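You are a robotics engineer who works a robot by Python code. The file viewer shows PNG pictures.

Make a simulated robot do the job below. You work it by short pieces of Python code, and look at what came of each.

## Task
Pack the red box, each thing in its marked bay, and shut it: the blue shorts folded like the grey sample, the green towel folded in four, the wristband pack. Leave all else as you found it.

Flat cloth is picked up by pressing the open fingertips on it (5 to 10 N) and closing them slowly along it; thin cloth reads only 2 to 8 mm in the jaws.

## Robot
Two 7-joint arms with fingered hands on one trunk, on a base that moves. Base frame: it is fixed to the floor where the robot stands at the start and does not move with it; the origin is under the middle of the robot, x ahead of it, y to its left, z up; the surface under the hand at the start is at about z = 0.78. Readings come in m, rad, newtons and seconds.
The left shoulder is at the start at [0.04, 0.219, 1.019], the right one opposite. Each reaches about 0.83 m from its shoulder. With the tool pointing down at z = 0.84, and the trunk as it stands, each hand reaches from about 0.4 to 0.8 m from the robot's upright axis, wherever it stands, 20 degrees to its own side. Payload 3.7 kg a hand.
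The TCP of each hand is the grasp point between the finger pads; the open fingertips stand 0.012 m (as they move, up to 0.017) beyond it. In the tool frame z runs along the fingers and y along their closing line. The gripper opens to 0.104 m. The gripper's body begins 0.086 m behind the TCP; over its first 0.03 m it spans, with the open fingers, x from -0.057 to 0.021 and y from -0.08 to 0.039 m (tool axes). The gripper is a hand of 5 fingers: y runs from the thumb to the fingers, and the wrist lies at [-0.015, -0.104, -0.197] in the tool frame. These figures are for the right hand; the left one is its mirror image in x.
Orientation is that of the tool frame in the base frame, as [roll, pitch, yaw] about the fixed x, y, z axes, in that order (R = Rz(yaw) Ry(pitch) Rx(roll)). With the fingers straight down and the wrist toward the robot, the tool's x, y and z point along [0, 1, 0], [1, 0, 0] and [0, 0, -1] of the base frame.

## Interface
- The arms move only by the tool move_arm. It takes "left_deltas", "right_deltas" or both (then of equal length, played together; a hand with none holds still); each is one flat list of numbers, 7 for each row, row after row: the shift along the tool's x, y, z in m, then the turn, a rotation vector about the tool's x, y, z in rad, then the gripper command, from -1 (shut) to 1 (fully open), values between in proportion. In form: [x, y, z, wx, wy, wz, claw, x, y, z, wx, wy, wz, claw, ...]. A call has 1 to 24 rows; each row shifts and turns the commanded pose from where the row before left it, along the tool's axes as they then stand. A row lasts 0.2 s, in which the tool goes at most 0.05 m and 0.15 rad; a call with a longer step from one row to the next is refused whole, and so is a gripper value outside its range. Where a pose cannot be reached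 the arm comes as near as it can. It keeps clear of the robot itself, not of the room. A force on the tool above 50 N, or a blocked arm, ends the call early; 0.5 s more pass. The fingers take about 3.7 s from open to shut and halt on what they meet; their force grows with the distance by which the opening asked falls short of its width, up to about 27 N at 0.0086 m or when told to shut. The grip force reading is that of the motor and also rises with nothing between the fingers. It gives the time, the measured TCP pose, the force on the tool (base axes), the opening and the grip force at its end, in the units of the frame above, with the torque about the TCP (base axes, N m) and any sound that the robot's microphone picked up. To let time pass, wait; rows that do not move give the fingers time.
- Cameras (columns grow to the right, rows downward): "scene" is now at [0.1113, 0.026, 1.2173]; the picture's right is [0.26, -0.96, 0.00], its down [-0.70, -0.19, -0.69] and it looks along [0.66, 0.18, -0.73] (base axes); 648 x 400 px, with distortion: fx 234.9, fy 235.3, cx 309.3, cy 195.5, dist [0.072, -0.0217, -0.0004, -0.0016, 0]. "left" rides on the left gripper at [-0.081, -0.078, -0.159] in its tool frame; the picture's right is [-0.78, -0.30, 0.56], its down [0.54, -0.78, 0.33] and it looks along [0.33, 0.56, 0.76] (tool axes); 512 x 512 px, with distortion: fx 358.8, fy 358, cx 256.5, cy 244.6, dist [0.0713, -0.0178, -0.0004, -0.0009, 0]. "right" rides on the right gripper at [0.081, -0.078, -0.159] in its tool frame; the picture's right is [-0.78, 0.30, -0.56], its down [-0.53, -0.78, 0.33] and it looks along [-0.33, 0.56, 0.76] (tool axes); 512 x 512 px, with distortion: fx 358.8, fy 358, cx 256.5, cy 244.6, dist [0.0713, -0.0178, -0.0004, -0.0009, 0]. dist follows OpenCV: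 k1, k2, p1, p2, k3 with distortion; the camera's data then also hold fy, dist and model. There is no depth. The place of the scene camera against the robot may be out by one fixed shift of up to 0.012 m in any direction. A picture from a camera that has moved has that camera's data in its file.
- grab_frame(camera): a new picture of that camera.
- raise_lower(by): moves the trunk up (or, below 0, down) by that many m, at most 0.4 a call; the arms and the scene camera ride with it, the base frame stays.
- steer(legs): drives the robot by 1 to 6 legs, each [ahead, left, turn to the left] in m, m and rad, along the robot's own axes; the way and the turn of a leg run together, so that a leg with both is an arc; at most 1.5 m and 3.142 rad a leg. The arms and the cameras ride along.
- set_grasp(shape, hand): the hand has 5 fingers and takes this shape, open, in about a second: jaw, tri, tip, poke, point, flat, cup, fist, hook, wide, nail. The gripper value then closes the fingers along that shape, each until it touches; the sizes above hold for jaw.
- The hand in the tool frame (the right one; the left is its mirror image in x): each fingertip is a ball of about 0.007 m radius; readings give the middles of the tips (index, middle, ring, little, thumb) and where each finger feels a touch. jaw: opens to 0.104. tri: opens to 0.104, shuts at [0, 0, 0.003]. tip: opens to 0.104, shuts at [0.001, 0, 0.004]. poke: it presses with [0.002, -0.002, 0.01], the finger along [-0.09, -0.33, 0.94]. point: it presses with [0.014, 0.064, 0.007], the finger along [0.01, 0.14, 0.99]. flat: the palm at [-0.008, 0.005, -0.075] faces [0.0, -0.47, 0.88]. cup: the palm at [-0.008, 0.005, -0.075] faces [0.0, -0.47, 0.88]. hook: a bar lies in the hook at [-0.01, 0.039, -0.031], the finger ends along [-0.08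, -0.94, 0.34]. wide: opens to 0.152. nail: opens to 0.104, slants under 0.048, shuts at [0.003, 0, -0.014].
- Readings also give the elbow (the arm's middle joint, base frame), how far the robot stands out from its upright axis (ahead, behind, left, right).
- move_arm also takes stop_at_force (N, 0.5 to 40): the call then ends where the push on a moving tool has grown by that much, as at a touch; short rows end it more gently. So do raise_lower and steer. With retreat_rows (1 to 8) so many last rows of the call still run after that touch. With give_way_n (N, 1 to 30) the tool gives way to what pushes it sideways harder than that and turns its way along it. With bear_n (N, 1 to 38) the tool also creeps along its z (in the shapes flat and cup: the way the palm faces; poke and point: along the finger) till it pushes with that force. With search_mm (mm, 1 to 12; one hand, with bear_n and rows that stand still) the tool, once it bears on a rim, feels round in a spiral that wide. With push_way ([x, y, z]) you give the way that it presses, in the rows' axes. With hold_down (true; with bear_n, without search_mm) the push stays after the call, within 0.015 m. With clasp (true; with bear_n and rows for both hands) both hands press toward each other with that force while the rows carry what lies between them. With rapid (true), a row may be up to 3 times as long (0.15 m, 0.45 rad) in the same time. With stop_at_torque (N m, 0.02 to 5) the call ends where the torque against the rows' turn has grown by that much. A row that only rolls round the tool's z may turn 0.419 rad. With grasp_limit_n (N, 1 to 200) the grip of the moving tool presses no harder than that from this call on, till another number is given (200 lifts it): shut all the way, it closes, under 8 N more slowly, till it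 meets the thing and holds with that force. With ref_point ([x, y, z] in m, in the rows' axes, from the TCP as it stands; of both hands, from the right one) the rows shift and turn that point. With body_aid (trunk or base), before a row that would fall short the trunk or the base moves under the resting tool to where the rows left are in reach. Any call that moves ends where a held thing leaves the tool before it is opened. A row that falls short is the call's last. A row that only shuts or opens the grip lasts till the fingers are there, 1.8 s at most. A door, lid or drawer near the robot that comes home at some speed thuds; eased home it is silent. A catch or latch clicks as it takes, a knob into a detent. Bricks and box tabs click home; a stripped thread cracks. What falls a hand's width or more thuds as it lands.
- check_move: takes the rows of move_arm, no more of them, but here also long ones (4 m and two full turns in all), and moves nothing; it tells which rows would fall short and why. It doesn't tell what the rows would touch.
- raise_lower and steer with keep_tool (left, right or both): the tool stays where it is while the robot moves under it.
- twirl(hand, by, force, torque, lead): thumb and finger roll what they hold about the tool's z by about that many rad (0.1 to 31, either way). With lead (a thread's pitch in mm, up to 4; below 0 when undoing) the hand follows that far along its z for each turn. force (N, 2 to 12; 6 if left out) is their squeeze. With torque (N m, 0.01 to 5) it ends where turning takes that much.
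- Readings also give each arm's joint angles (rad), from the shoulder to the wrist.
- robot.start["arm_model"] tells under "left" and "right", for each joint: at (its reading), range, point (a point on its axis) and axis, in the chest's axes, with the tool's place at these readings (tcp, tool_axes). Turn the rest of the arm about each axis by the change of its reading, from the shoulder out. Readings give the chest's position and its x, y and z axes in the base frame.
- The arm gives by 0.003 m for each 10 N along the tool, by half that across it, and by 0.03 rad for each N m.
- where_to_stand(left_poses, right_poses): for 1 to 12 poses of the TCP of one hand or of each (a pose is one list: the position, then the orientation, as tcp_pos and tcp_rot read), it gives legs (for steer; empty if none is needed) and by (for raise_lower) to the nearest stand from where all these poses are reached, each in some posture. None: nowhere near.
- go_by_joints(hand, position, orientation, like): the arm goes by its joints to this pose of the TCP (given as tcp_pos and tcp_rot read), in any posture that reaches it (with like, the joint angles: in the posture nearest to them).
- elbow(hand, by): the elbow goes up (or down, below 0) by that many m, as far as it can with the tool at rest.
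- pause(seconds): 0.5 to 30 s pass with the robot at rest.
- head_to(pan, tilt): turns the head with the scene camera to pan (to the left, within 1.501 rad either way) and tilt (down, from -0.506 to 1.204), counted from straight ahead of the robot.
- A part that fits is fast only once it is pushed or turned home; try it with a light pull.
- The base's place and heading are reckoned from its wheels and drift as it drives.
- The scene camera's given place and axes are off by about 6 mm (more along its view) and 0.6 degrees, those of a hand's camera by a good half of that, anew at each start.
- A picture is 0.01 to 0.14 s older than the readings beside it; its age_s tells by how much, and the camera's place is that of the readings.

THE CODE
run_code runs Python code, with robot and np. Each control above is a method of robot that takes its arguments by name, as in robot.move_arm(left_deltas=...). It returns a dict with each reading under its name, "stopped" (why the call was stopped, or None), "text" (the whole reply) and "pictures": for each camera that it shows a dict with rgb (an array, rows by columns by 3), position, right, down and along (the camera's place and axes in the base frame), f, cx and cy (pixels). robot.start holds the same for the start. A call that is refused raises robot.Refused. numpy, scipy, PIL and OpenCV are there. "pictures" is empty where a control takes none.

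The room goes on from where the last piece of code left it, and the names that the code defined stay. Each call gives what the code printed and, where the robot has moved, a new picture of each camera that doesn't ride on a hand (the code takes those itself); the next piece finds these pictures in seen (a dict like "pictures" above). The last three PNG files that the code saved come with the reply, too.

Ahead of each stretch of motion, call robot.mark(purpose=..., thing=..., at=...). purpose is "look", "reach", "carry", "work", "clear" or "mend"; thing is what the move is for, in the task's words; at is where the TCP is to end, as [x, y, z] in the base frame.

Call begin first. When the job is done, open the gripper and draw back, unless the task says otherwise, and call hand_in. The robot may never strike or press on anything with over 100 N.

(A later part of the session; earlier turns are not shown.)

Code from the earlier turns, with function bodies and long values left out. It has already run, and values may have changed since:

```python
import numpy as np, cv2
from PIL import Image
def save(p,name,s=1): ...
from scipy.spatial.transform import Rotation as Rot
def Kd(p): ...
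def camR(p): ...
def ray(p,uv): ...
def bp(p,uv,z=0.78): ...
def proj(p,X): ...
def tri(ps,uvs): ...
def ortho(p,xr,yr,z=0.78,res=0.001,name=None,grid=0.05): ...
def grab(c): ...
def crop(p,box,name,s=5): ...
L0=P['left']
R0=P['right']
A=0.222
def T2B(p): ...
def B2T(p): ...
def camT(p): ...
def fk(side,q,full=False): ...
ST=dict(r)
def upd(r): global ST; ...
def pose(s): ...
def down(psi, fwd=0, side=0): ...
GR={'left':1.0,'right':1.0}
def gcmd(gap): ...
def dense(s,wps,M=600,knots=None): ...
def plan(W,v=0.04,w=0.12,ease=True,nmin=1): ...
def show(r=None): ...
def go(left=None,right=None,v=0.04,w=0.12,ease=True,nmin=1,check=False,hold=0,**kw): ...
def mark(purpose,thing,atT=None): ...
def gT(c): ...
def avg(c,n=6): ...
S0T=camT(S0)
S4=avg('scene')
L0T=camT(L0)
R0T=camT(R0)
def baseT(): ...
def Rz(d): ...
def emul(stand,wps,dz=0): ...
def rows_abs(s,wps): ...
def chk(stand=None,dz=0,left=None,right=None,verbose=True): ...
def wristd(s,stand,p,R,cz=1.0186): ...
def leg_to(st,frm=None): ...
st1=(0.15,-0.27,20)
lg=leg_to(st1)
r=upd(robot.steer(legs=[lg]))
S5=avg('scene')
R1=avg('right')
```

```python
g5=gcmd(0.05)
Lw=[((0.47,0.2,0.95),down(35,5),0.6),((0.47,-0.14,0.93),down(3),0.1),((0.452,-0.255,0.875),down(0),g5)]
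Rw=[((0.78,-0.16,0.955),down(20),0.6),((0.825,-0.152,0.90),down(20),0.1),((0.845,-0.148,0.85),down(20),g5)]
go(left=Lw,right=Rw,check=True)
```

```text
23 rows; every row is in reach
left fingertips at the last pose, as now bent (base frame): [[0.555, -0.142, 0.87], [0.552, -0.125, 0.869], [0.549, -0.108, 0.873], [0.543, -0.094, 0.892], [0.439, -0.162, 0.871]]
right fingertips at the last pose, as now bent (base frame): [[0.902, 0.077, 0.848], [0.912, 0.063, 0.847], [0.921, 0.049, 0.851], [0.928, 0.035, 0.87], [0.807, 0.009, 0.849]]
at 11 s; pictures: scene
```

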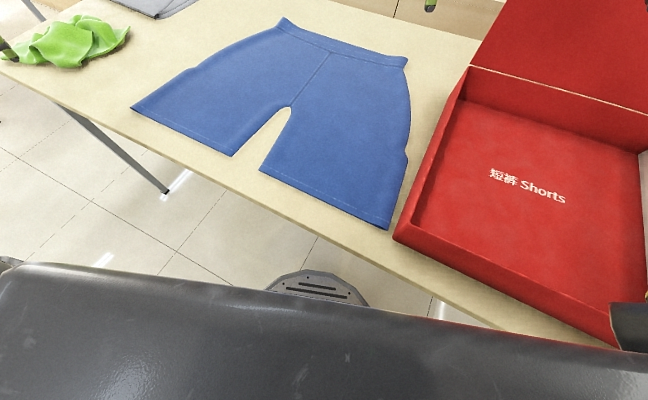

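```python
mark('reach','blue shorts',Lw[-1][0])
r=go(left=Lw,right=Rw); show(); print(r['left_fingertips'],r['right_fingertips'])
def tips(s):
    p,R=pose(s); return p+np.array(ST[s+'_fingertips'])@R.T
def annot(p,pts,name,s=2,col=(255,255,0)):
    im=cv2.resize(p['rgb'],None,fx=s,fy=s,interpolation=cv2.INTER_CUBIC)
    for uv in proj(p,pts):
        if uv[0]>-1e3: cv2.circle(im,(int((uv[0]+.5)*s),int((uv[1]+.5)*s)),4,col,1)
    Image.fromarray(im).save(name)
def foot(s,z=0.783):
    t=tips(s); f=t.copy(); f[:,2]=z; return np.r_[t,f]
L2=avg('left',3); R2=avg('right',3)
annot(L2,foot('left'),'l.png'); annot(R2,foot('right'),'r.png')
print(tips('left').round(3),tips('right').round(3))
S6=avg('scene',3); annot(S6,np.r_[tips('left'),tips('right')],'s.png',2.5)
```

```text
left T [ 0.4521 -0.2542  0.8733] psi 0.2 z [-0.  0. -1.] F [-0.1  0.3 -0.1] gap 0.0502 gf 0.1 q [ 1.78  0.02 -1.5   2.2   1.16 -1.68  1.82] el [0.4  0.05 1.08]
right T [ 0.8446 -0.1485  0.8517] psi 20.0 z [-0. -0. -1.] F [-0.1  0.2 -0.1] gap 0.05 gf 0.1 q [ 1.5   0.31 -1.27  0.97 -2.18  1.24 -2.48] el [ 0.57 -0.43  1.  ]
base T [ 0.145 -0.271] h 20.2 chest z 1.0174 t 16.6 stopped None
[[-0.0063, 0.0323, 0.004], [0.0115, 0.032, 0.0043], [0.027, 0.0326, 0.0001], [0.0432, 0.0348, -0.0123], [0.0004, -0.0328, 0.0026]] [[0.0056, 0.0325, 0.0037], [-0.0108, 0.0318, 0.0037], [-0.0266, 0.0324, -0.0002], [-0.0425, 0.0346, -0.0115], [-0.0002, -0.0332, 0.0028]]
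[[ 0.484 -0.26   0.869]
 [ 0.484 -0.243  0.869]
 [ 0.485 -0.227  0.873]
 [ 0.487 -0.211  0.886]
 [ 0.419 -0.254  0.871]] [[ 0.873 -0.132  0.848]
 [ 0.878 -0.148  0.848]
 [ 0.884 -0.162  0.852]
 [ 0.892 -0.177  0.863]
 [ 0.813 -0.16   0.849]]
at 17 s; pictures: scene, l.png, r.png, s.png
```

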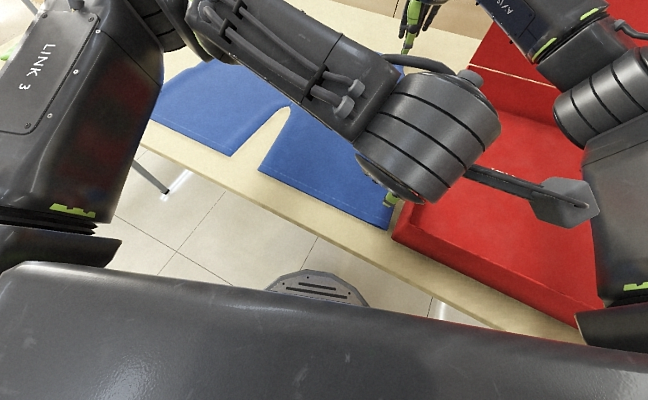

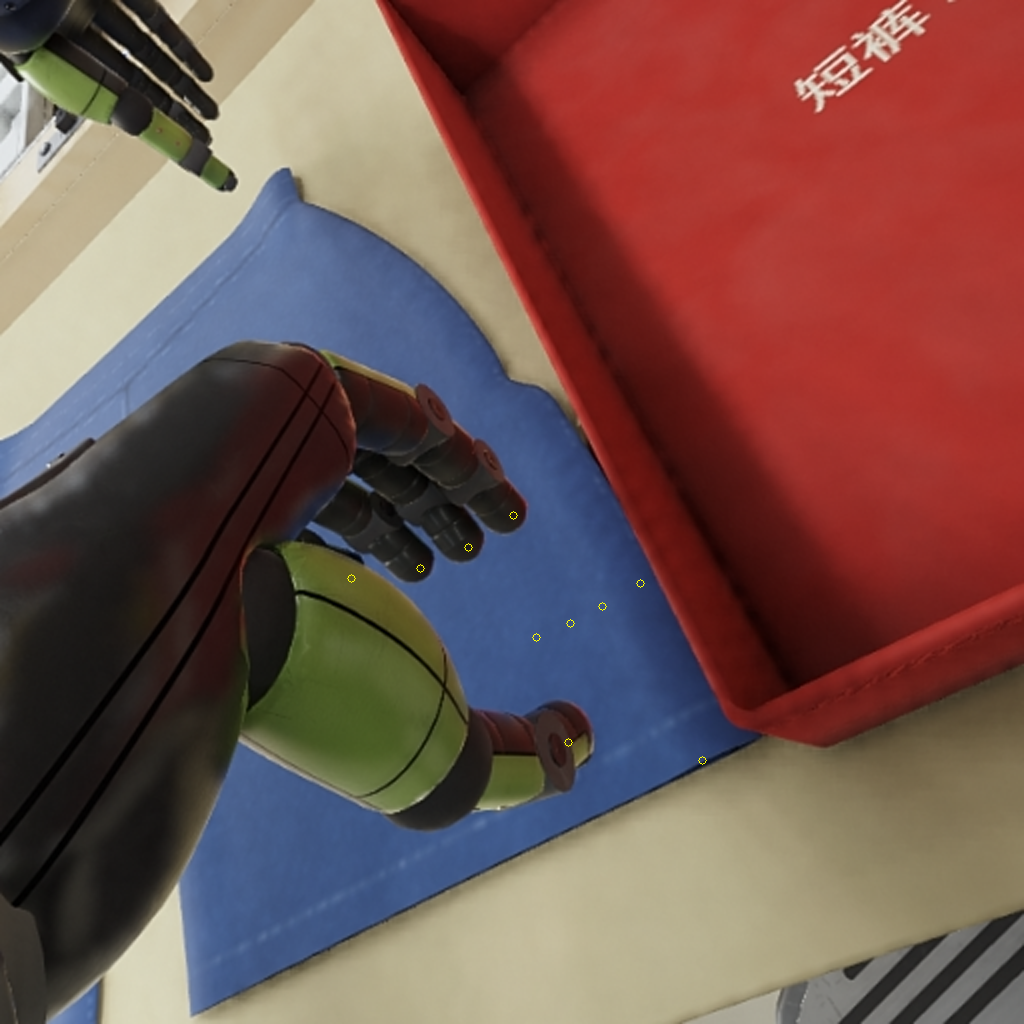

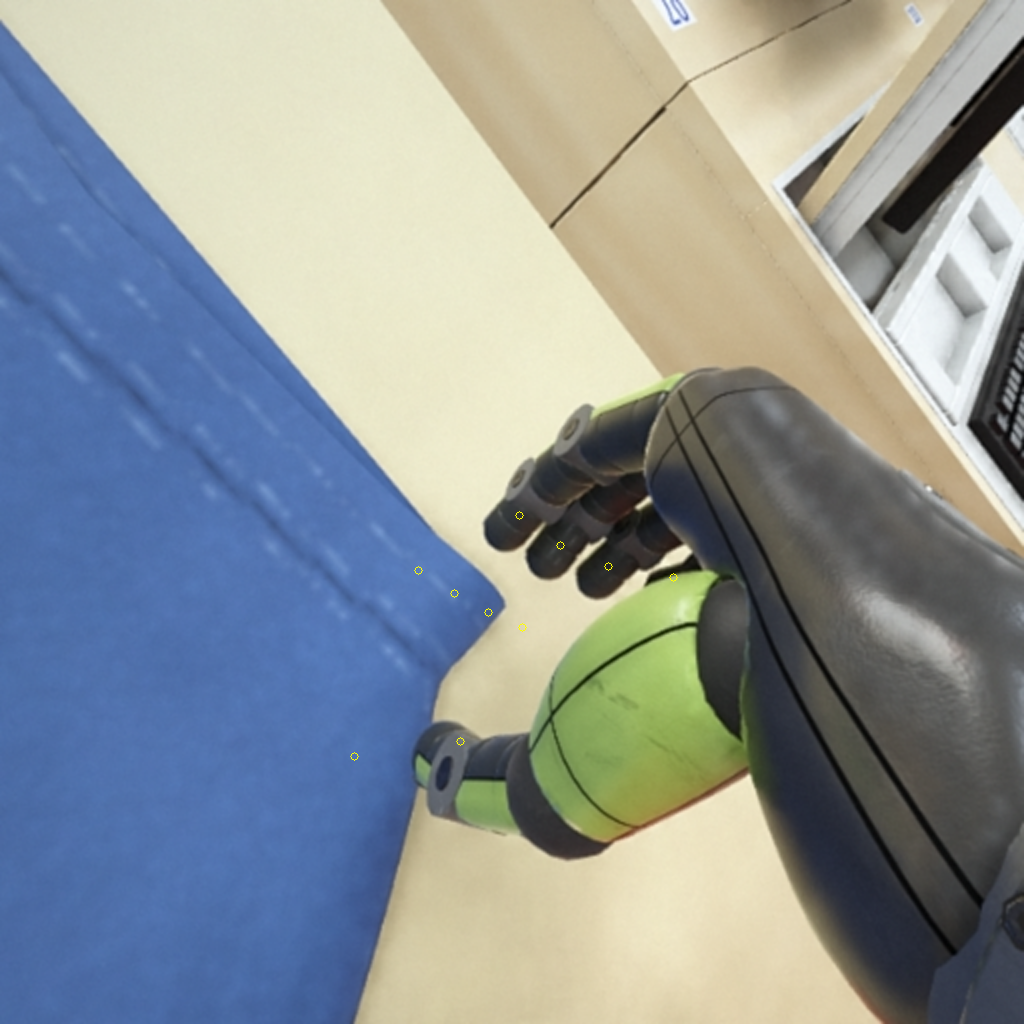

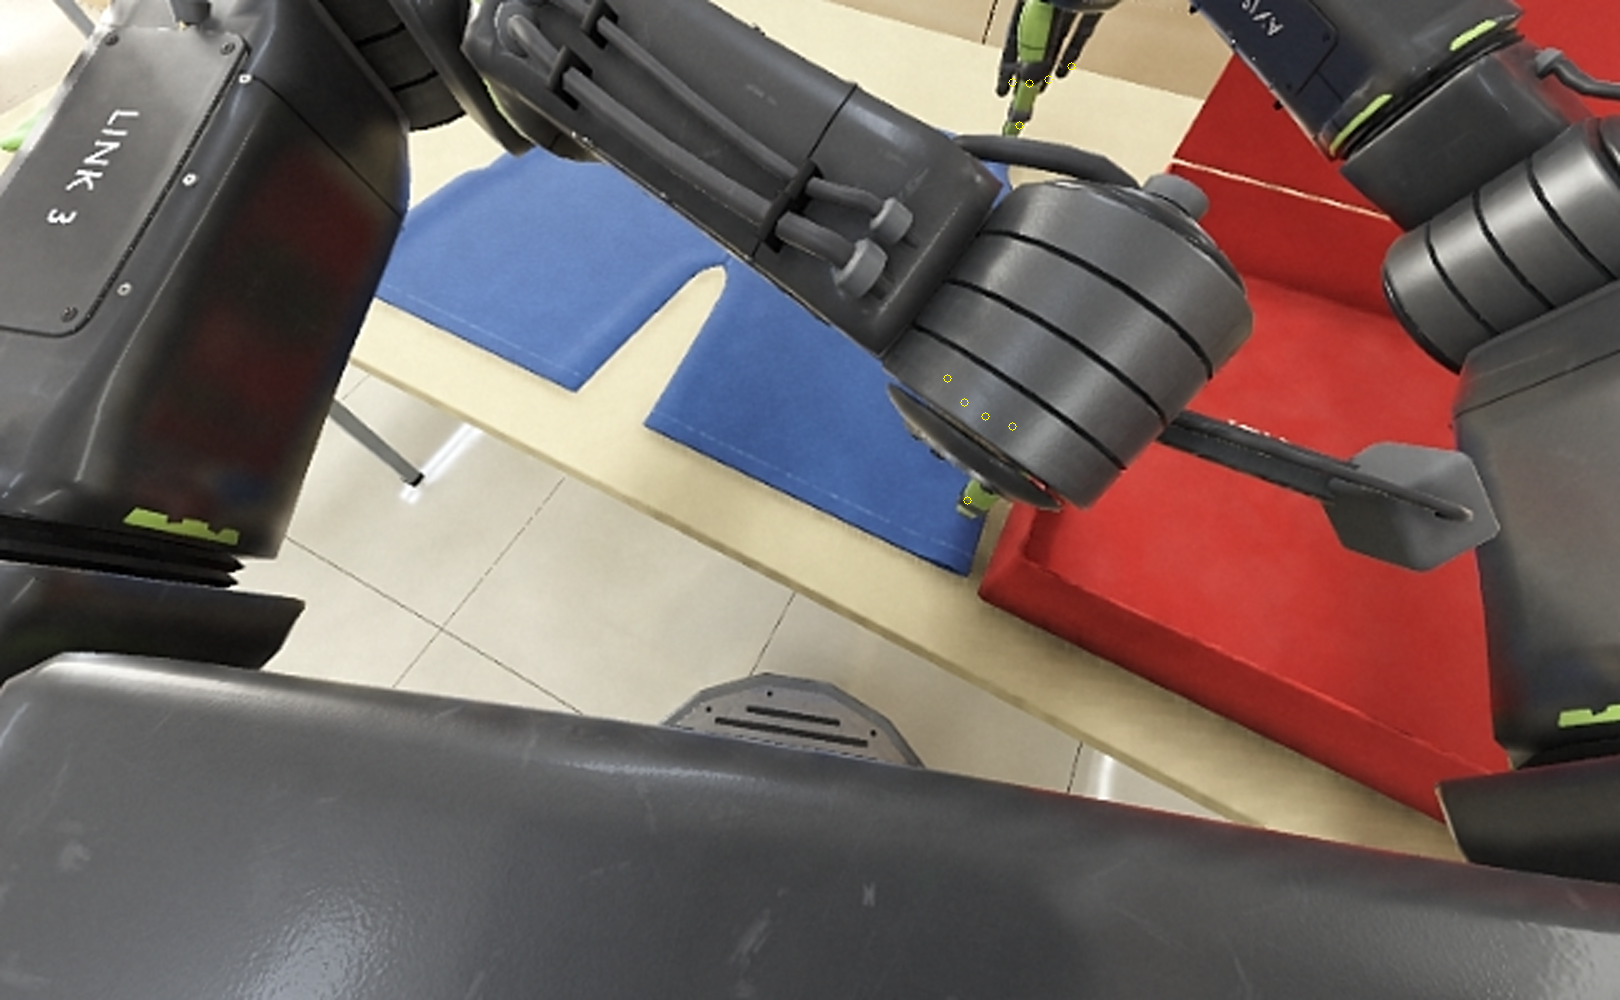

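```python
def still(hands,gs,**kw):
    r=upd(robot.move_arm(**{s+'_deltas':[x for g in gs for x in (0,0,0,0,0,0,float(g))] for s in hands},**kw))
    for s in hands: GR[s]=float(gs[-1])
    return r
mark('reach','blue shorts',(0.461,-0.255,0.792))
go(left=[((0.461,-0.255,0.804),down(0))],right=[((0.845,-0.148,0.804),down(20))],v=0.025)
show()
r=still(['left','right'],[g5]*3,bear_n=7)
show(); print(r['text'])
L3=gT('left'); R3=gT('right'); annot(L3,tips('left'),'l.png'); annot(R3,tips('right'),'r.png')
```

```text
left T [ 0.4606 -0.2557  0.8035] psi -0.4 z [ 0. -0. -1.] F [ 0.   0.1 -0.2] gap 0.0502 gf 0.0 q [ 1.65  0.01 -1.68  2.2   0.95 -1.61  1.85] el [0.41 0.05 1.04]
right T [ 0.8449 -0.1478  0.8039] psi 20.1 z [ 0.  0. -1.] F [-0.1  0.1  0. ] gap 0.05 gf 0.1 q [ 1.42  0.32 -1.3   0.97 -2.21  1.16 -2.44] el [ 0.57 -0.43  0.98]
base T [ 0.145 -0.271] h 20.2 chest z 1.0174 t 17.7 stopped None
left T [ 0.4607 -0.2551  0.7958] psi -0.4 z [ 0. -0. -1.] F [ 0.1 -0.1 -0.1] gap 0.0502 gf 0.1 q [ 1.64  0.01 -1.7   2.2   0.92 -1.6   1.86] el [0.41 0.05 1.04]
right T [ 0.8445 -0.1486  0.7953] psi 20.1 z [-0. -0. -1.] F [0.  0.1 0.2] gap 0.05 gf 0.0 q [ 1.41  0.32 -1.31  0.97 -2.22  1.14 -2.44] el [ 0.57 -0.43  0.97]
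base T [ 0.145 -0.271] h 20.2 chest z 1.0174 t 18.6 stopped None
t: 18.6
left_tcp_pos: [0.5056, -0.1474, 0.7958]
left_tcp_rot: [3.141, 0.004, 1.785]
left_ft_force: [0.1, -0.1, -0.1]
left_mean force: [0.1, -0.07, -0.11]
left_torque: [0.01, 0.01, 0.01]
left_finger_gap: 0.0502
left_grip_force: 0.1
left_shape: jaw
left_fingertips: [[-0.0063, 0.0323, 0.004], [0.0115, 0.032, 0.0043], [0.027, 0.0326, 0.0001], [0.0432, 0.0348, -0.0123], [0.0004, -0.0328, 0.0026]]
left_joint angles: [1.637, 0.014, -1.703, 2.197, 0.922, -1.6, 1.859]
left_elbow: [0.388, 0.135, 1.037]
right_tcp_pos: [0.8565, 0.041, 0.7953]
right_tcp_rot: [-3.14, 0.0, 2.143]
right_ft_force: [0.0, 0.1, 0.2]
right_mean force: [0.01, 0.08, 0.21]
right_torque: [0.0, -0.01, -0.01]
right_finger_gap: 0.05
right_grip_force: 0.0
right_shape: jaw
right_fingertips: [[0.0056, 0.0325, 0.0037], [-0.0108, 0.0318, 0.0037], [-0.0266, 0.0324, -0.0002], [-0.0425, 0.0346, -0.0115], [-0.0002, -0.0332, 0.0028]]
right_joint angles: [1.41, 0.318, -1.309, 0.974, -2.218, 1.143, -2.442]
right_elbow: [0.651, -0.294, 0.9739]
left joints allow a turn about the tool's z of: [4.189, -1.396]
right joints allow a turn about the tool's z of: [0.873, -0.349]
trunk travel left (down, up): [-0.256, 0.215]
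robot x, y, heading: [0.2009, -0.232, 0.575]
stands out: [0.76, 0.42, 0.27, 0.38]
chest position: [0.2017, -0.2294, 1.0174]
chest axes: [[0.8389, 0.5443, -0.0023], [-0.5443, 0.8389, 0.0009], [0.0024, 0.0005, 1.0]]
head pan, tilt: [0.148, 1.101]
at 19 s; pictures: scene, l.png, r.png
```

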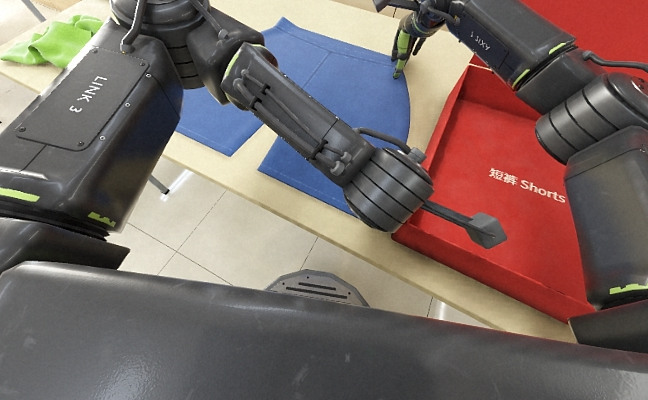

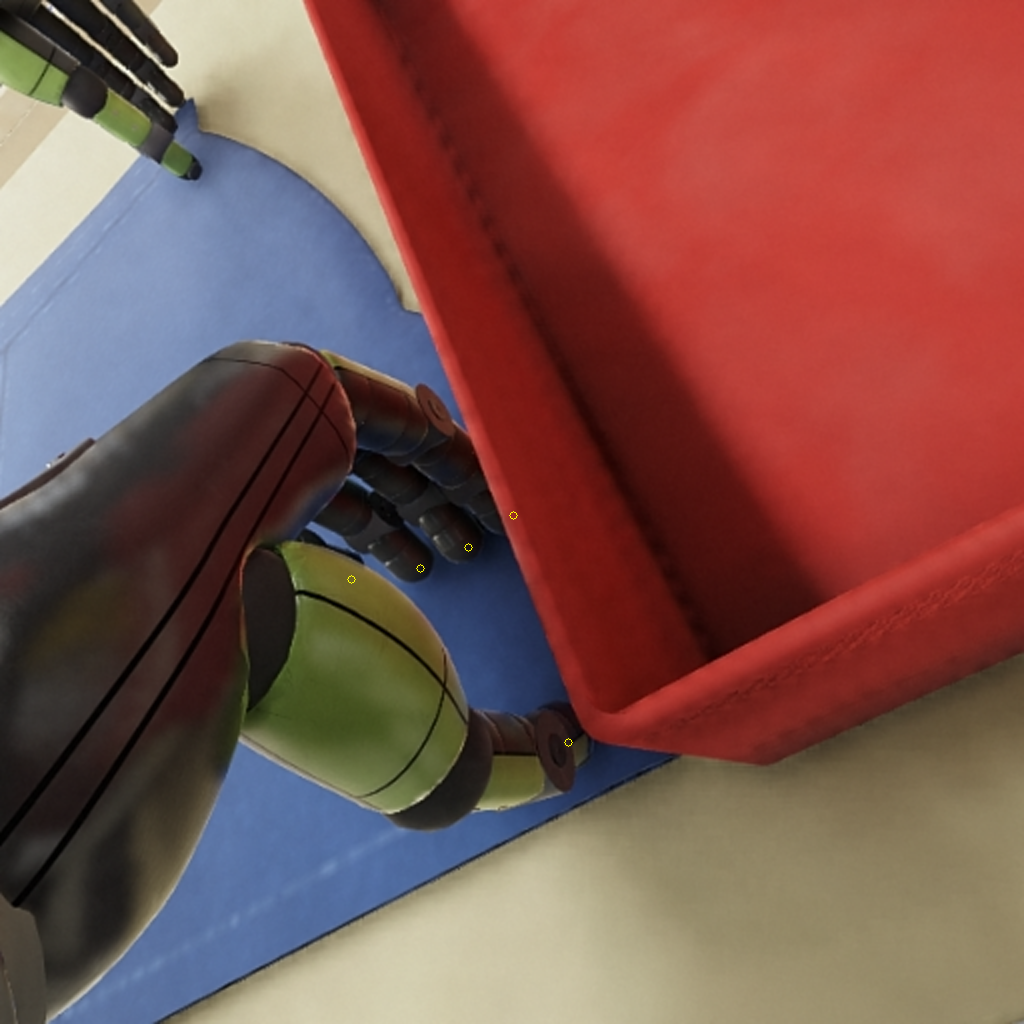

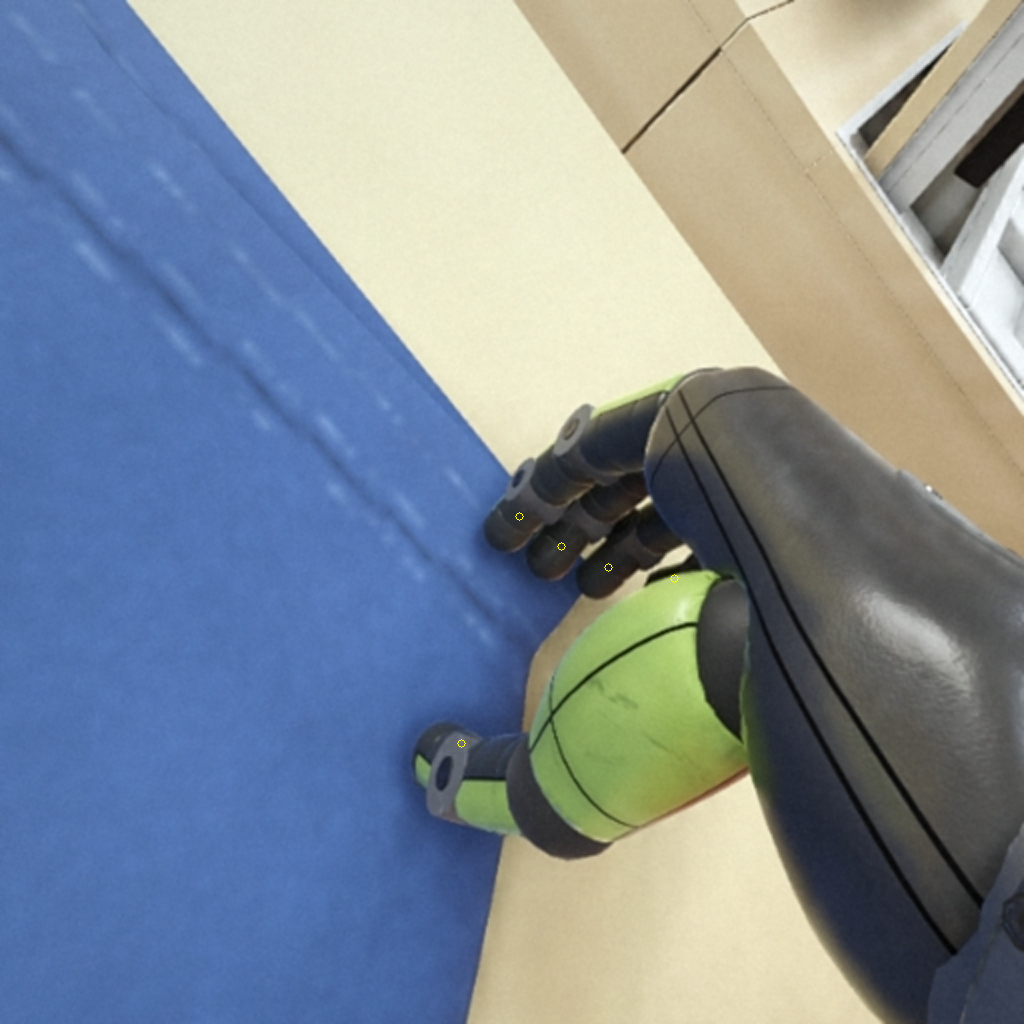

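```python
r=still(['left','right'],[g5]*8,bear_n=7)
show(); print([l for l in r['text'].split('\n') if 'touch' in l or 'mean' in l or 'tips' in l])
fl=ST['left_ft_force'][2]; fr=ST['right_ft_force'][2]
if min(fl,fr)>4.5:
    mark('work','blue shorts',pose('left')[0])
    r=still(['left','right'],list(np.linspace(g5,-1,12)[1:])+[-1,-1],bear_n=7)
    show(); print(r['text'])
L3=gT('left'); R3=gT('right'); annot(L3,tips('left'),'l.png'); annot(R3,tips('right'),'r.png')
```

```text
left T [ 0.4609 -0.2558  0.793 ] psi -0.4 z [ 0.01 -0.   -1.  ] F [0.3 1.1 6.9] gap 0.0504 gf 0.0 q [ 1.63  0.01 -1.71  2.19  0.9  -1.6   1.86] el [0.41 0.05 1.03]
right T [ 0.8455 -0.1475  0.7926] psi 20.1 z [ 0.01  0.   -1.  ] F [-1.4 -0.9  7.9] gap 0.0496 gf 0.0 q [ 1.4   0.31 -1.31  0.96 -2.23  1.12 -2.44] el [ 0.57 -0.43  0.97]
base T [ 0.145 -0.271] h 20.2 chest z 1.0178 t 20.7 stopped None
['left_mean force: [0.15, 0.96, 5.68]', 'left_fingertips: [[-0.0072, 0.0326, 0.0039], [0.0115, 0.032, 0.0043], [0.027, 0.0326, 0.0001], [0.0432, 0.0348, -0.0123], [0.0004, -0.0328, 0.0026]]', 'right_mean force: [-0.2, -0.52, 5.54]', 'right_fingertips: [[0.0068, 0.0315, 0.0043], [-0.0108, 0.0318, 0.0037], [-0.0266, 0.0324, -0.0002], [-0.0425, 0.0346, -0.0115], [-0.0002, -0.0332, 0.0028]]']
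left T [ 0.4614 -0.2556  0.7923] psi -0.3 z [ 0.01 -0.01 -1.  ] F [ 0.5 -0.   3.5] gap 0.0139 gf 25.7 q [ 1.63  0.01 -1.71  2.2   0.9  -1.6   1.87] el [0.41 0.05 1.03]
right T [ 0.8461 -0.1471  0.7912] psi 20.2 z [ 0.01  0.   -1.  ] F [0.5 0.4 2.5] gap 0.0107 gf 19.6 q [ 1.4   0.31 -1.31  0.97 -2.23  1.12 -2.44] el [ 0.57 -0.43  0.97]
base T [ 0.145 -0.271] h 20.2 chest z 1.0174 t 23.1 stopped stopped in row 8 (right hand): the held thing left the tool; the commanded pose is now the measured one
t: 23.1
left_tcp_pos: [0.5063, -0.1477, 0.7923]
left_tcp_rot: [3.133, 0.005, 1.787]
left_ft_force: [0.5, 0.1, 3.5]
left_mean force: [1.37, 1.05, 6.13]
left_torque: [-0.01, -0.07, -0.01]
left_finger_gap: 0.0139
left_grip_force: 25.7
left_shape: jaw
left_fingertips: [[-0.0061, 0.0138, 0.0037], [0.011, 0.0134, 0.0029], [0.0266, 0.0115, -0.0005], [0.043, 0.0126, -0.0119], [-0.0009, -0.001, -0.002]]
left_joint angles: [1.63, 0.012, -1.712, 2.197, 0.902, -1.6, 1.866]
left_elbow: [0.388, 0.1351, 1.0338]
right_tcp_pos: [0.8577, 0.0428, 0.7912]
right_tcp_rot: [3.133, -0.002, 2.145]
right_ft_force: [0.4, 0.5, 2.5]
right_mean force: [0.98, 0.99, 5.86]
right_torque: [-0.01, -0.04, -0.03]
right_finger_gap: 0.0107
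right_grip_force: 19.6
right_shape: jaw
right_fingertips: [[0.0061, 0.009, 0.002], [-0.0114, 0.0097, 0.002], [-0.0273, 0.0094, 0.0001], [-0.0431, 0.0106, -0.0118], [0.0009, 0.0001, -0.0029]]
right_joint angles: [1.403, 0.314, -1.312, 0.969, -2.227, 1.122, -2.438]
right_elbow: [0.6511, -0.293, 0.972]
left joints allow a turn about the tool's z of: [4.189, -1.396]
right joints allow a turn about the tool's z of: [0.873, -0.349]
trunk travel left (down, up): [-0.255, 0.216]
robot x, y, heading: [0.2008, -0.232, 0.575]
stands out: [0.75, 0.42, 0.27, 0.37]
chest position: [0.2012, -0.2294, 1.0174]
chest axes: [[0.8389, 0.5442, -0.0019], [-0.5442, 0.8389, 0.0007], [0.002, 0.0004, 1.0]]
head pan, tilt: [0.148, 1.101]
stopped in row 8 (right hand): the held thing left the tool; the commanded pose is now the measured one
at 23 s; pictures: scene, l.png, r.png
```

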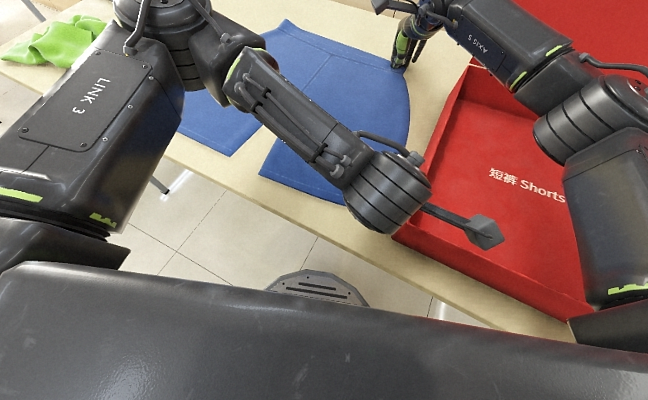

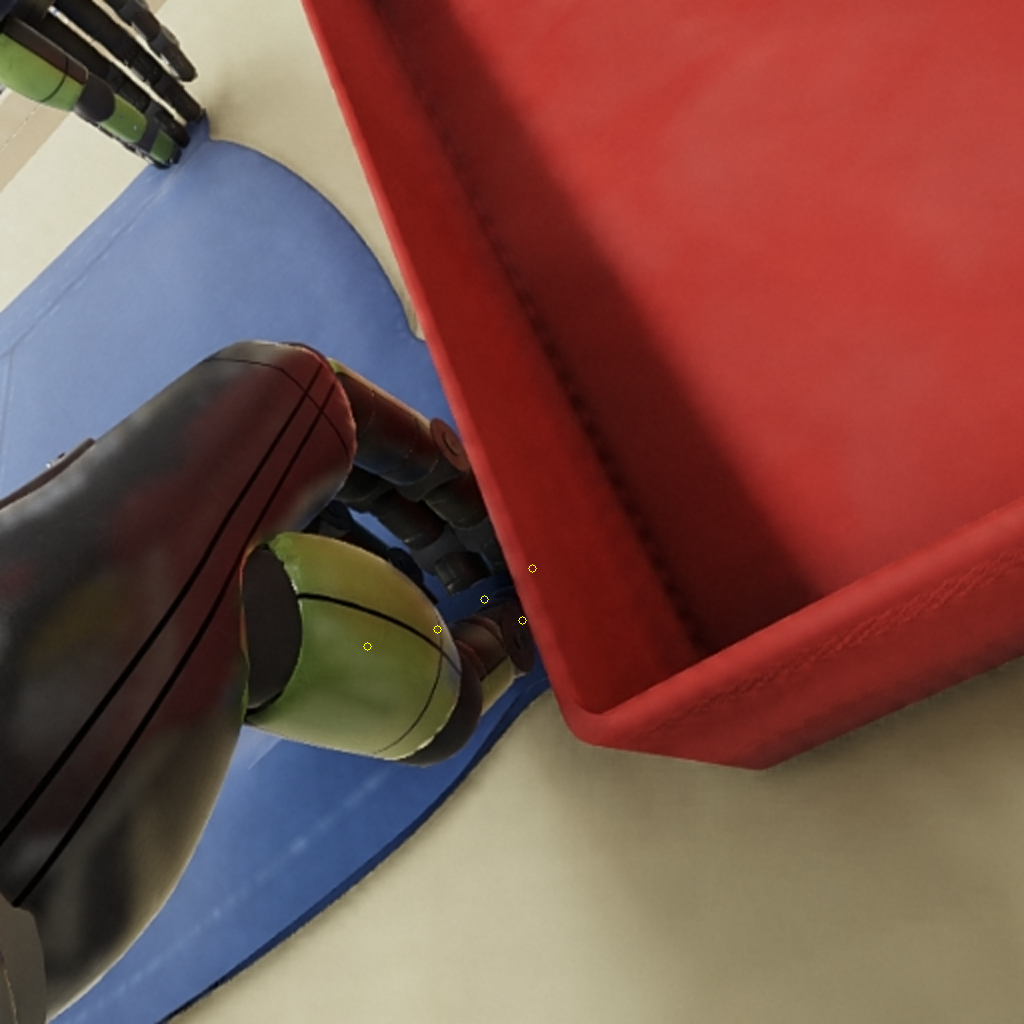

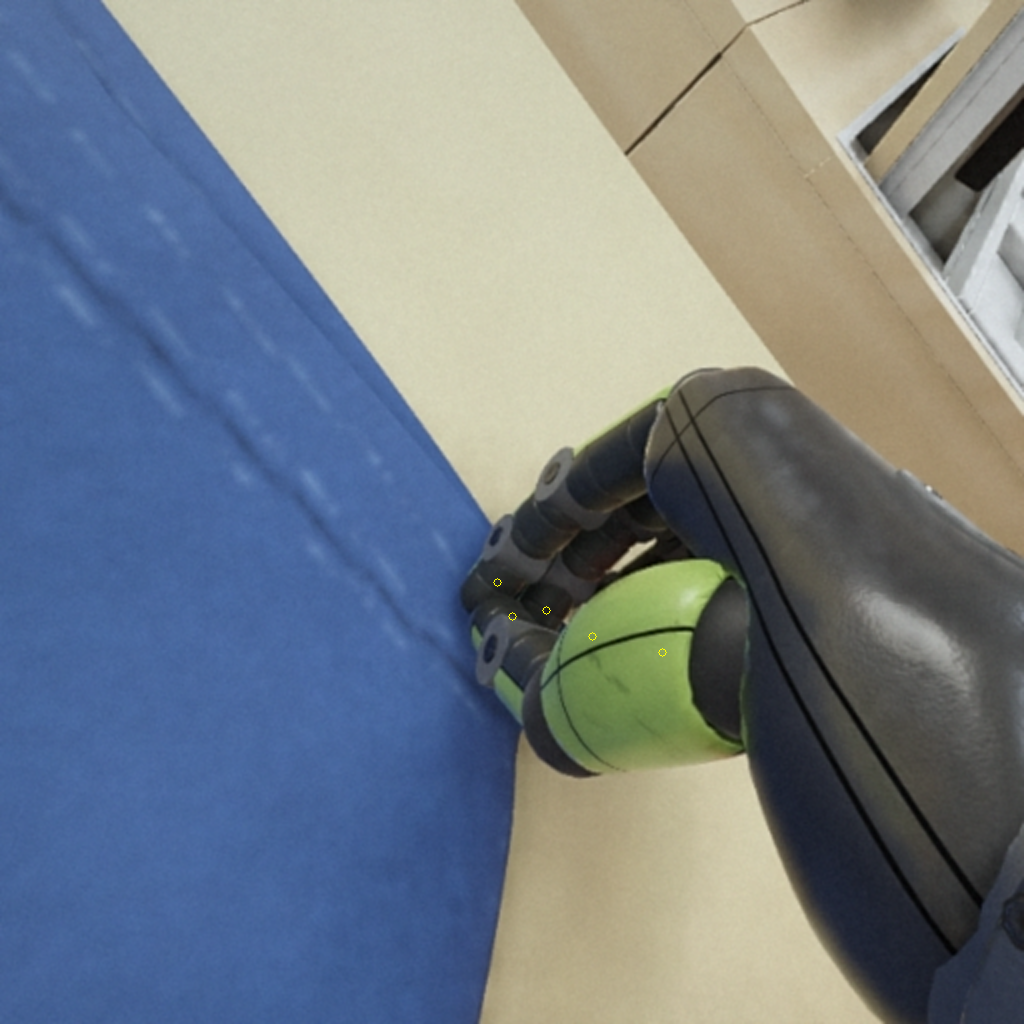

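```python
def wrench(s):
    p,R=pose(s); F=R.T@B2T(ST[s+'_ft_force']); M=R.T@B2T(ST[s+'_torque']); return F.round(2),M.round(3)
mark('mend','blue shorts',(0.845,-0.147,0.793))
GR['right']=gcmd(0.012); GR['left']=-1
go(right=[((0.846,-0.147,0.7935),down(20,3),gcmd(0.056))],nmin=8,ease=False)
show(); print(wrench('right'))
r=still(['right'],[gcmd(0.056)]*6,bear_n=9)
show(); print(wrench('right'), r['right_fingertips'],[l for l in r['text'].split('\n') if 'touch' in l or 'feel' in l])
R3=gT('right'); annot(R3,tips('right'),'r.png')
```

```text
left T [ 0.4617 -0.2556  0.7927] psi -0.3 z [ 0.01 -0.01 -1.  ] F [1.2 0.7 4.3] gap 0.0095 gf 0.5 q [ 1.63  0.01 -1.71  2.2   0.9  -1.6   1.86] el [0.41 0.05 1.03]
right T [ 0.8459 -0.1479  0.7937] psi 20.0 z [ 0.04  0.02 -1.  ] F [0.2 0.8 3.7] gap 0.0544 gf 0.1 q [ 1.4   0.34 -1.32  1.03 -2.26  1.11 -2.39] el [ 0.57 -0.44  0.97]
base T [ 0.145 -0.271] h 20.2 chest z 1.0175 t 26.0 stopped None
(array([ 0.67,  0.6 , -3.68]), array([ 0.122, -0.006,  0.03 ]))
left T [ 0.4616 -0.2556  0.7927] psi -0.3 z [ 0.01 -0.01 -1.  ] F [1.2 0.4 4.3] gap 0.0095 gf 0.4 q [ 1.63  0.01 -1.71  2.19  0.9  -1.6   1.86] el [0.41 0.05 1.03]
right T [ 0.8465 -0.1467  0.7935] psi 19.9 z [ 0.04  0.02 -1.  ] F [1.5 1.  9.5] gap 0.0565 gf 0.1 q [ 1.4   0.33 -1.32  1.01 -2.26  1.1  -2.4 ] el [ 0.57 -0.44  0.97]
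base T [ 0.145 -0.271] h 20.2 chest z 1.0177 t 27.3 stopped None
(array([ 0.47,  2.14, -9.41]), array([ 0.371, -0.024,  0.02 ])) [[0.0053, 0.0346, 0.0034], [-0.0109, 0.035, 0.0046], [-0.0282, 0.035, 0.0002], [-0.0434, 0.0377, -0.0122], [0.0005, -0.0348, 0.0036]] []
at 27 s; pictures: scene, r.png
```

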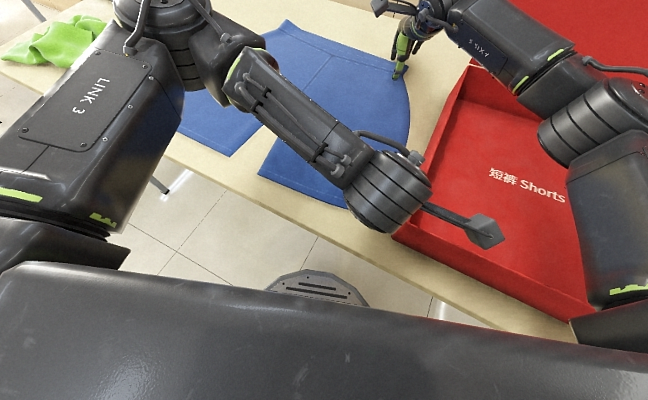

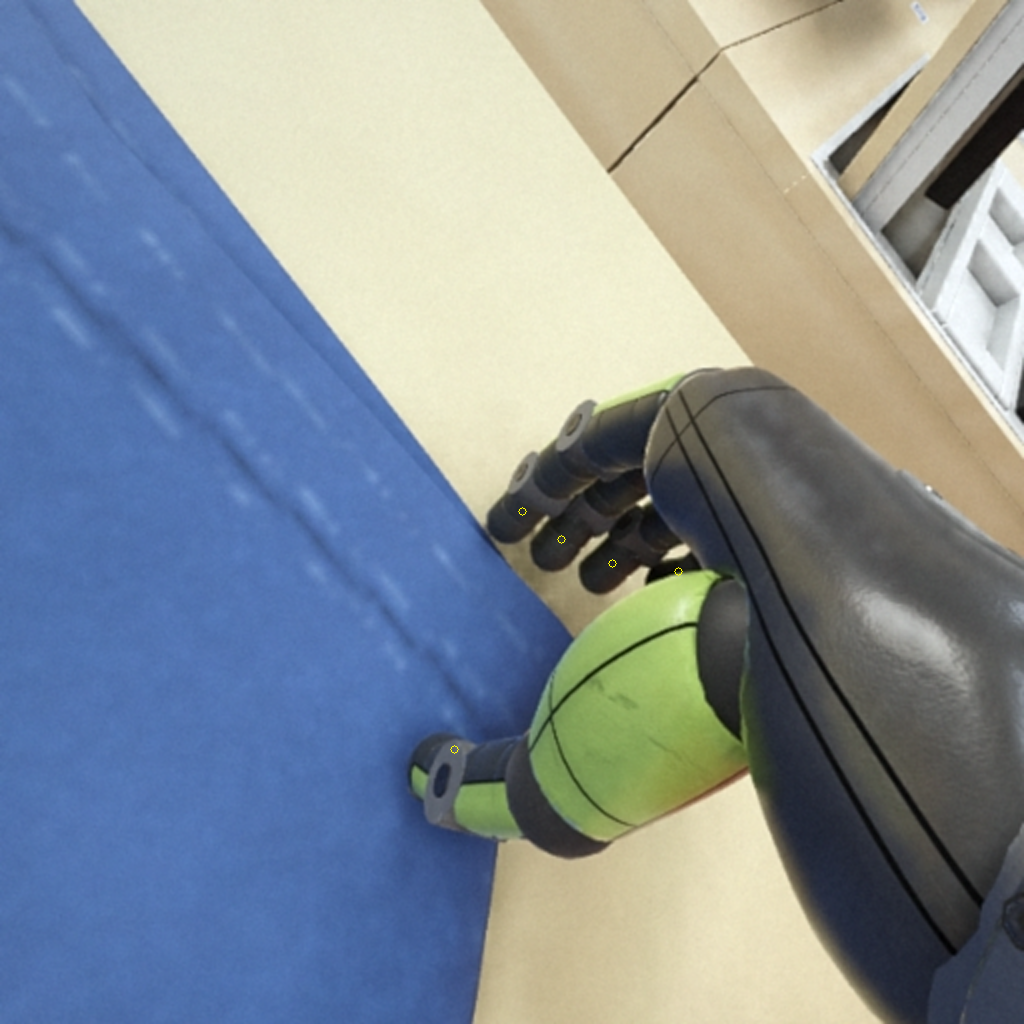

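```python
p,R=pose('right')
go(right=[(p,down(20,0.3))],nmin=4,ease=False,bear_n=9)
show(); print(wrench('right'), wrench('left'), ST['left_fingertips'])
R3=gT('right'); annot(R3,tips('right'),'r.png'); L3=gT('left'); annot(L3,tips('left'),'l.png')
```

```text
left T [ 0.4619 -0.2556  0.7926] psi -0.3 z [ 0.01 -0.01 -1.  ] F [0.5 0.2 4.7] gap 0.0095 gf 0.9 q [ 1.63  0.01 -1.71  2.2   0.9  -1.6   1.86] el [0.41 0.05 1.03]
right T [ 0.8468 -0.1466  0.7912] psi 20.0 z [ 0.  0. -1.] F [1.2 0.2 5.6] gap 0.0559 gf 0.2 q [ 1.41  0.3  -1.32  0.95 -2.22  1.12 -2.44] el [ 0.57 -0.43  0.97]
base T [ 0.145 -0.271] h 20.2 chest z 1.0176 t 28.5 stopped None
(array([-0.17,  1.2 , -5.6 ]), array([ 0.194, -0.006, -0.   ])) (array([ 0.18,  0.5 , -4.7 ]), array([-0.056, -0.023,  0.02 ])) [[-0.0064, 0.0114, 0.0044], [0.0106, 0.0124, 0.0031], [0.0271, 0.0064, 0.0002], [0.0423, 0.0086, -0.0124], [0.0, -0.0106, 0.0014]]
at 28 s; pictures: scene, r.png, l.png
```

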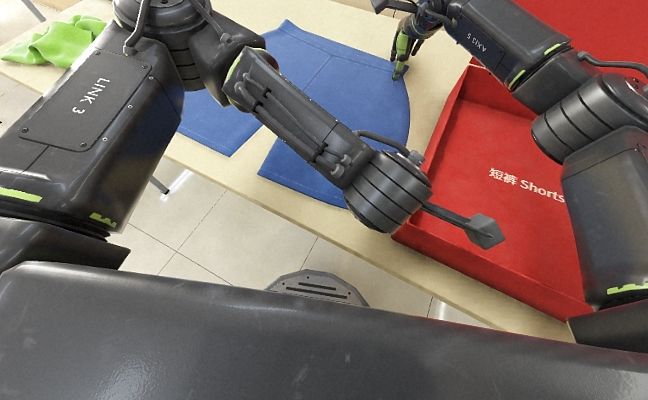

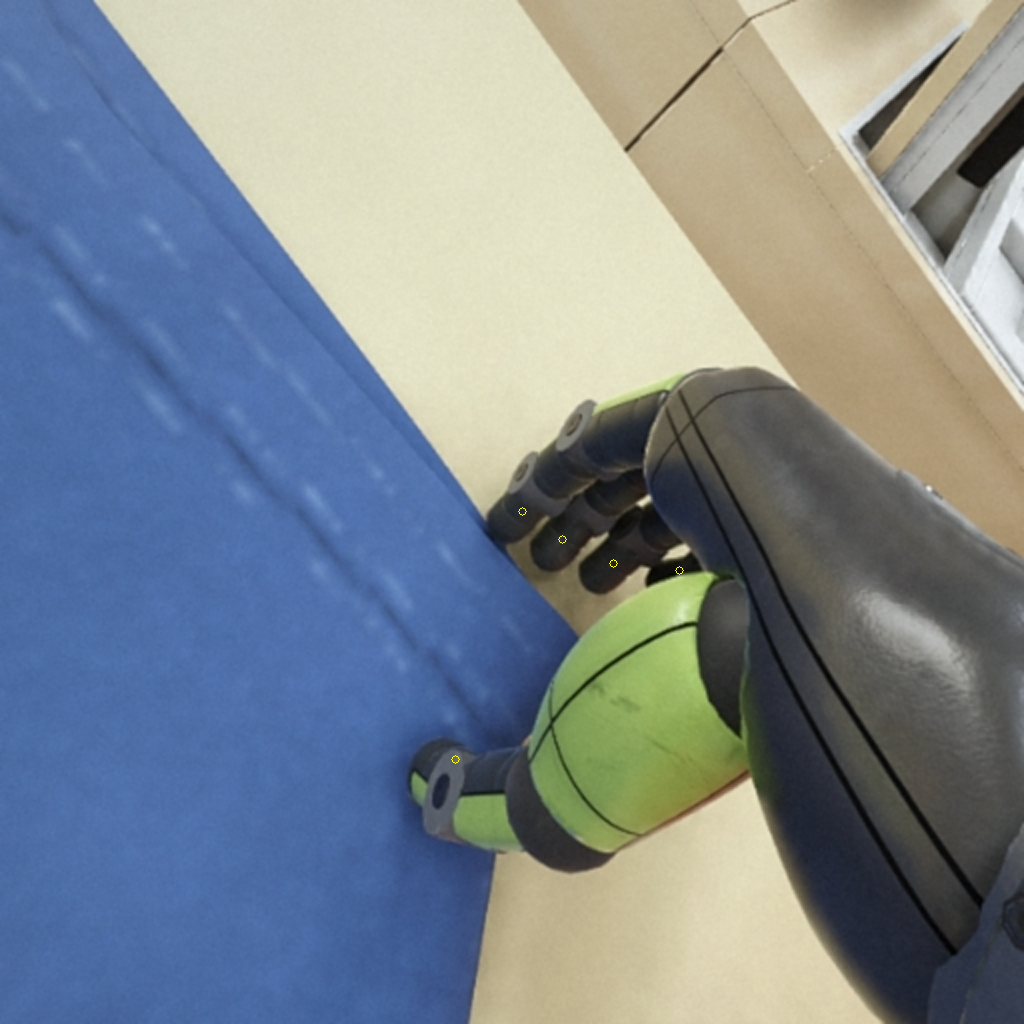

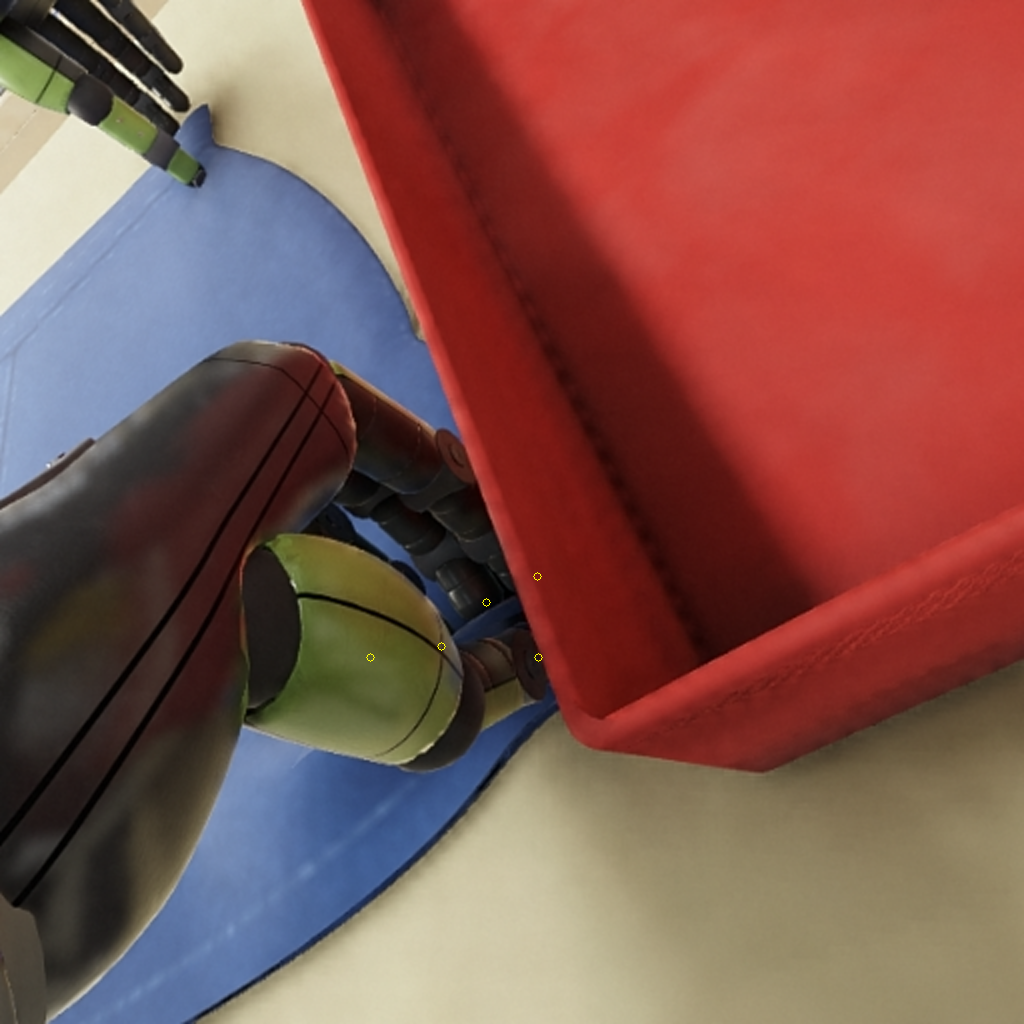

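```python
mark('work','blue shorts',pose('right')[0])
r=still(['right'],list(np.linspace(gcmd(0.056),-1,15)[1:])+[-1,-1],bear_n=8)
show(); print(wrench('right'),ST['right_fingertips'])
r=still(['left'],[-1,-1])
show(); print(r['text'])
R3=gT('right'); annot(R3,tips('right'),'r.png'); L3=gT('left'); annot(L3,tips('left'),'l.png')
```

```text
left T [ 0.4615 -0.2557  0.7927] psi -0.3 z [ 0.01 -0.01 -1.  ] F [1.2 0.7 4.2] gap 0.0095 gf 0.3 q [ 1.63  0.01 -1.71  2.19  0.9  -1.6   1.86] el [0.41 0.05 1.03]
right T [ 0.8459 -0.1464  0.7906] psi 20.1 z [ 0.01  0.01 -1.  ] F [-1.5  0.5 10.1] gap 0.009 gf 27.5 q [ 1.4   0.31 -1.32  0.96 -2.23  1.11 -2.43] el [ 0.57 -0.43  0.97]
base T [ 0.145 -0.271] h 20.2 chest z 1.0177 t 33.0 stopped None
(array([  1.03,  -1.09, -10.12]), array([-0.001, -0.036, -0.001])) [[0.005, 0.012, 0.003], [-0.0116, 0.0119, 0.0031], [-0.0273, 0.0092, -0.0001], [-0.0431, 0.0096, -0.0125], [0.0019, -0.0033, 0.0008]]
left T [ 0.4616 -0.2553  0.7924] psi -0.3 z [ 0.01 -0.   -1.  ] F [1.  1.  3.8] gap 0.0057 gf 26.6 q [ 1.63  0.01 -1.71  2.19  0.9  -1.6   1.86] el [0.41 0.05 1.03]
right T [ 0.8463 -0.1466  0.7909] psi 20.0 z [ 0.01  0.   -1.  ] F [-1.4 -0.4  9.7] gap 0.0076 gf 27.1 q [ 1.4   0.31 -1.32  0.96 -2.23  1.12 -2.43] el [ 0.57 -0.43  0.97]
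base T [ 0.145 -0.271] h 20.2 chest z 1.0177 t 34.1 stopped None
t: 34.1
left_tcp_pos: [0.5065, -0.1474, 0.7924]
left_tcp_rot: [3.133, 0.003, 1.787]
left_ft_force: [0.8, 1.2, 3.8]
left_mean force: [0.93, 1.07, 3.62]
left_torque: [0.02, -0.02, -0.02]
left_finger_gap: 0.0057
left_grip_force: 26.6
left_shape: jaw
left_fingertips: [[-0.0087, 0.0113, 0.0038], [0.0114, 0.0095, 0.003], [0.0284, 0.0063, 0.0004], [0.0416, 0.0073, -0.0125], [-0.0012, -0.0048, 0.0012]]
left_joint angles: [1.628, 0.014, -1.714, 2.194, 0.902, -1.599, 1.861]
left_elbow: [0.388, 0.1351, 1.0338]
right_tcp_pos: [0.8578, 0.0433, 0.7909]
right_tcp_rot: [3.127, 0.0, 2.142]
right_ft_force: [-1.3, -0.7, 9.7]
right_mean force: [-1.41, -0.57, 9.79]
right_torque: [-0.02, -0.04, -0.03]
right_finger_gap: 0.0076
right_grip_force: 27.1
right_shape: jaw
right_fingertips: [[0.0057, 0.0117, 0.0044], [-0.0116, 0.0119, 0.0031], [-0.0274, 0.0067, 0.0001], [-0.042, 0.0087, -0.0123], [0.0013, -0.004, 0.001]]
right_joint angles: [1.403, 0.311, -1.319, 0.963, -2.229, 1.115, -2.433]
right_elbow: [0.65, -0.2919, 0.972]
left joints allow a turn about the tool's z of: [4.189, -1.396]
trunk travel left (down, up): [-0.255, 0.216]
robot x, y, heading: [0.2009, -0.232, 0.575]
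stands out: [0.75, 0.42, 0.27, 0.37]
chest position: [0.2, -0.23, 1.0177]
chest axes: [[0.8389, 0.5443, -0.0005], [-0.5443, 0.8389, 0.0005], [0.0007, -0.0001, 1.0]]
head pan, tilt: [0.148, 1.101]
at 34 s; pictures: scene, r.png, l.png
```

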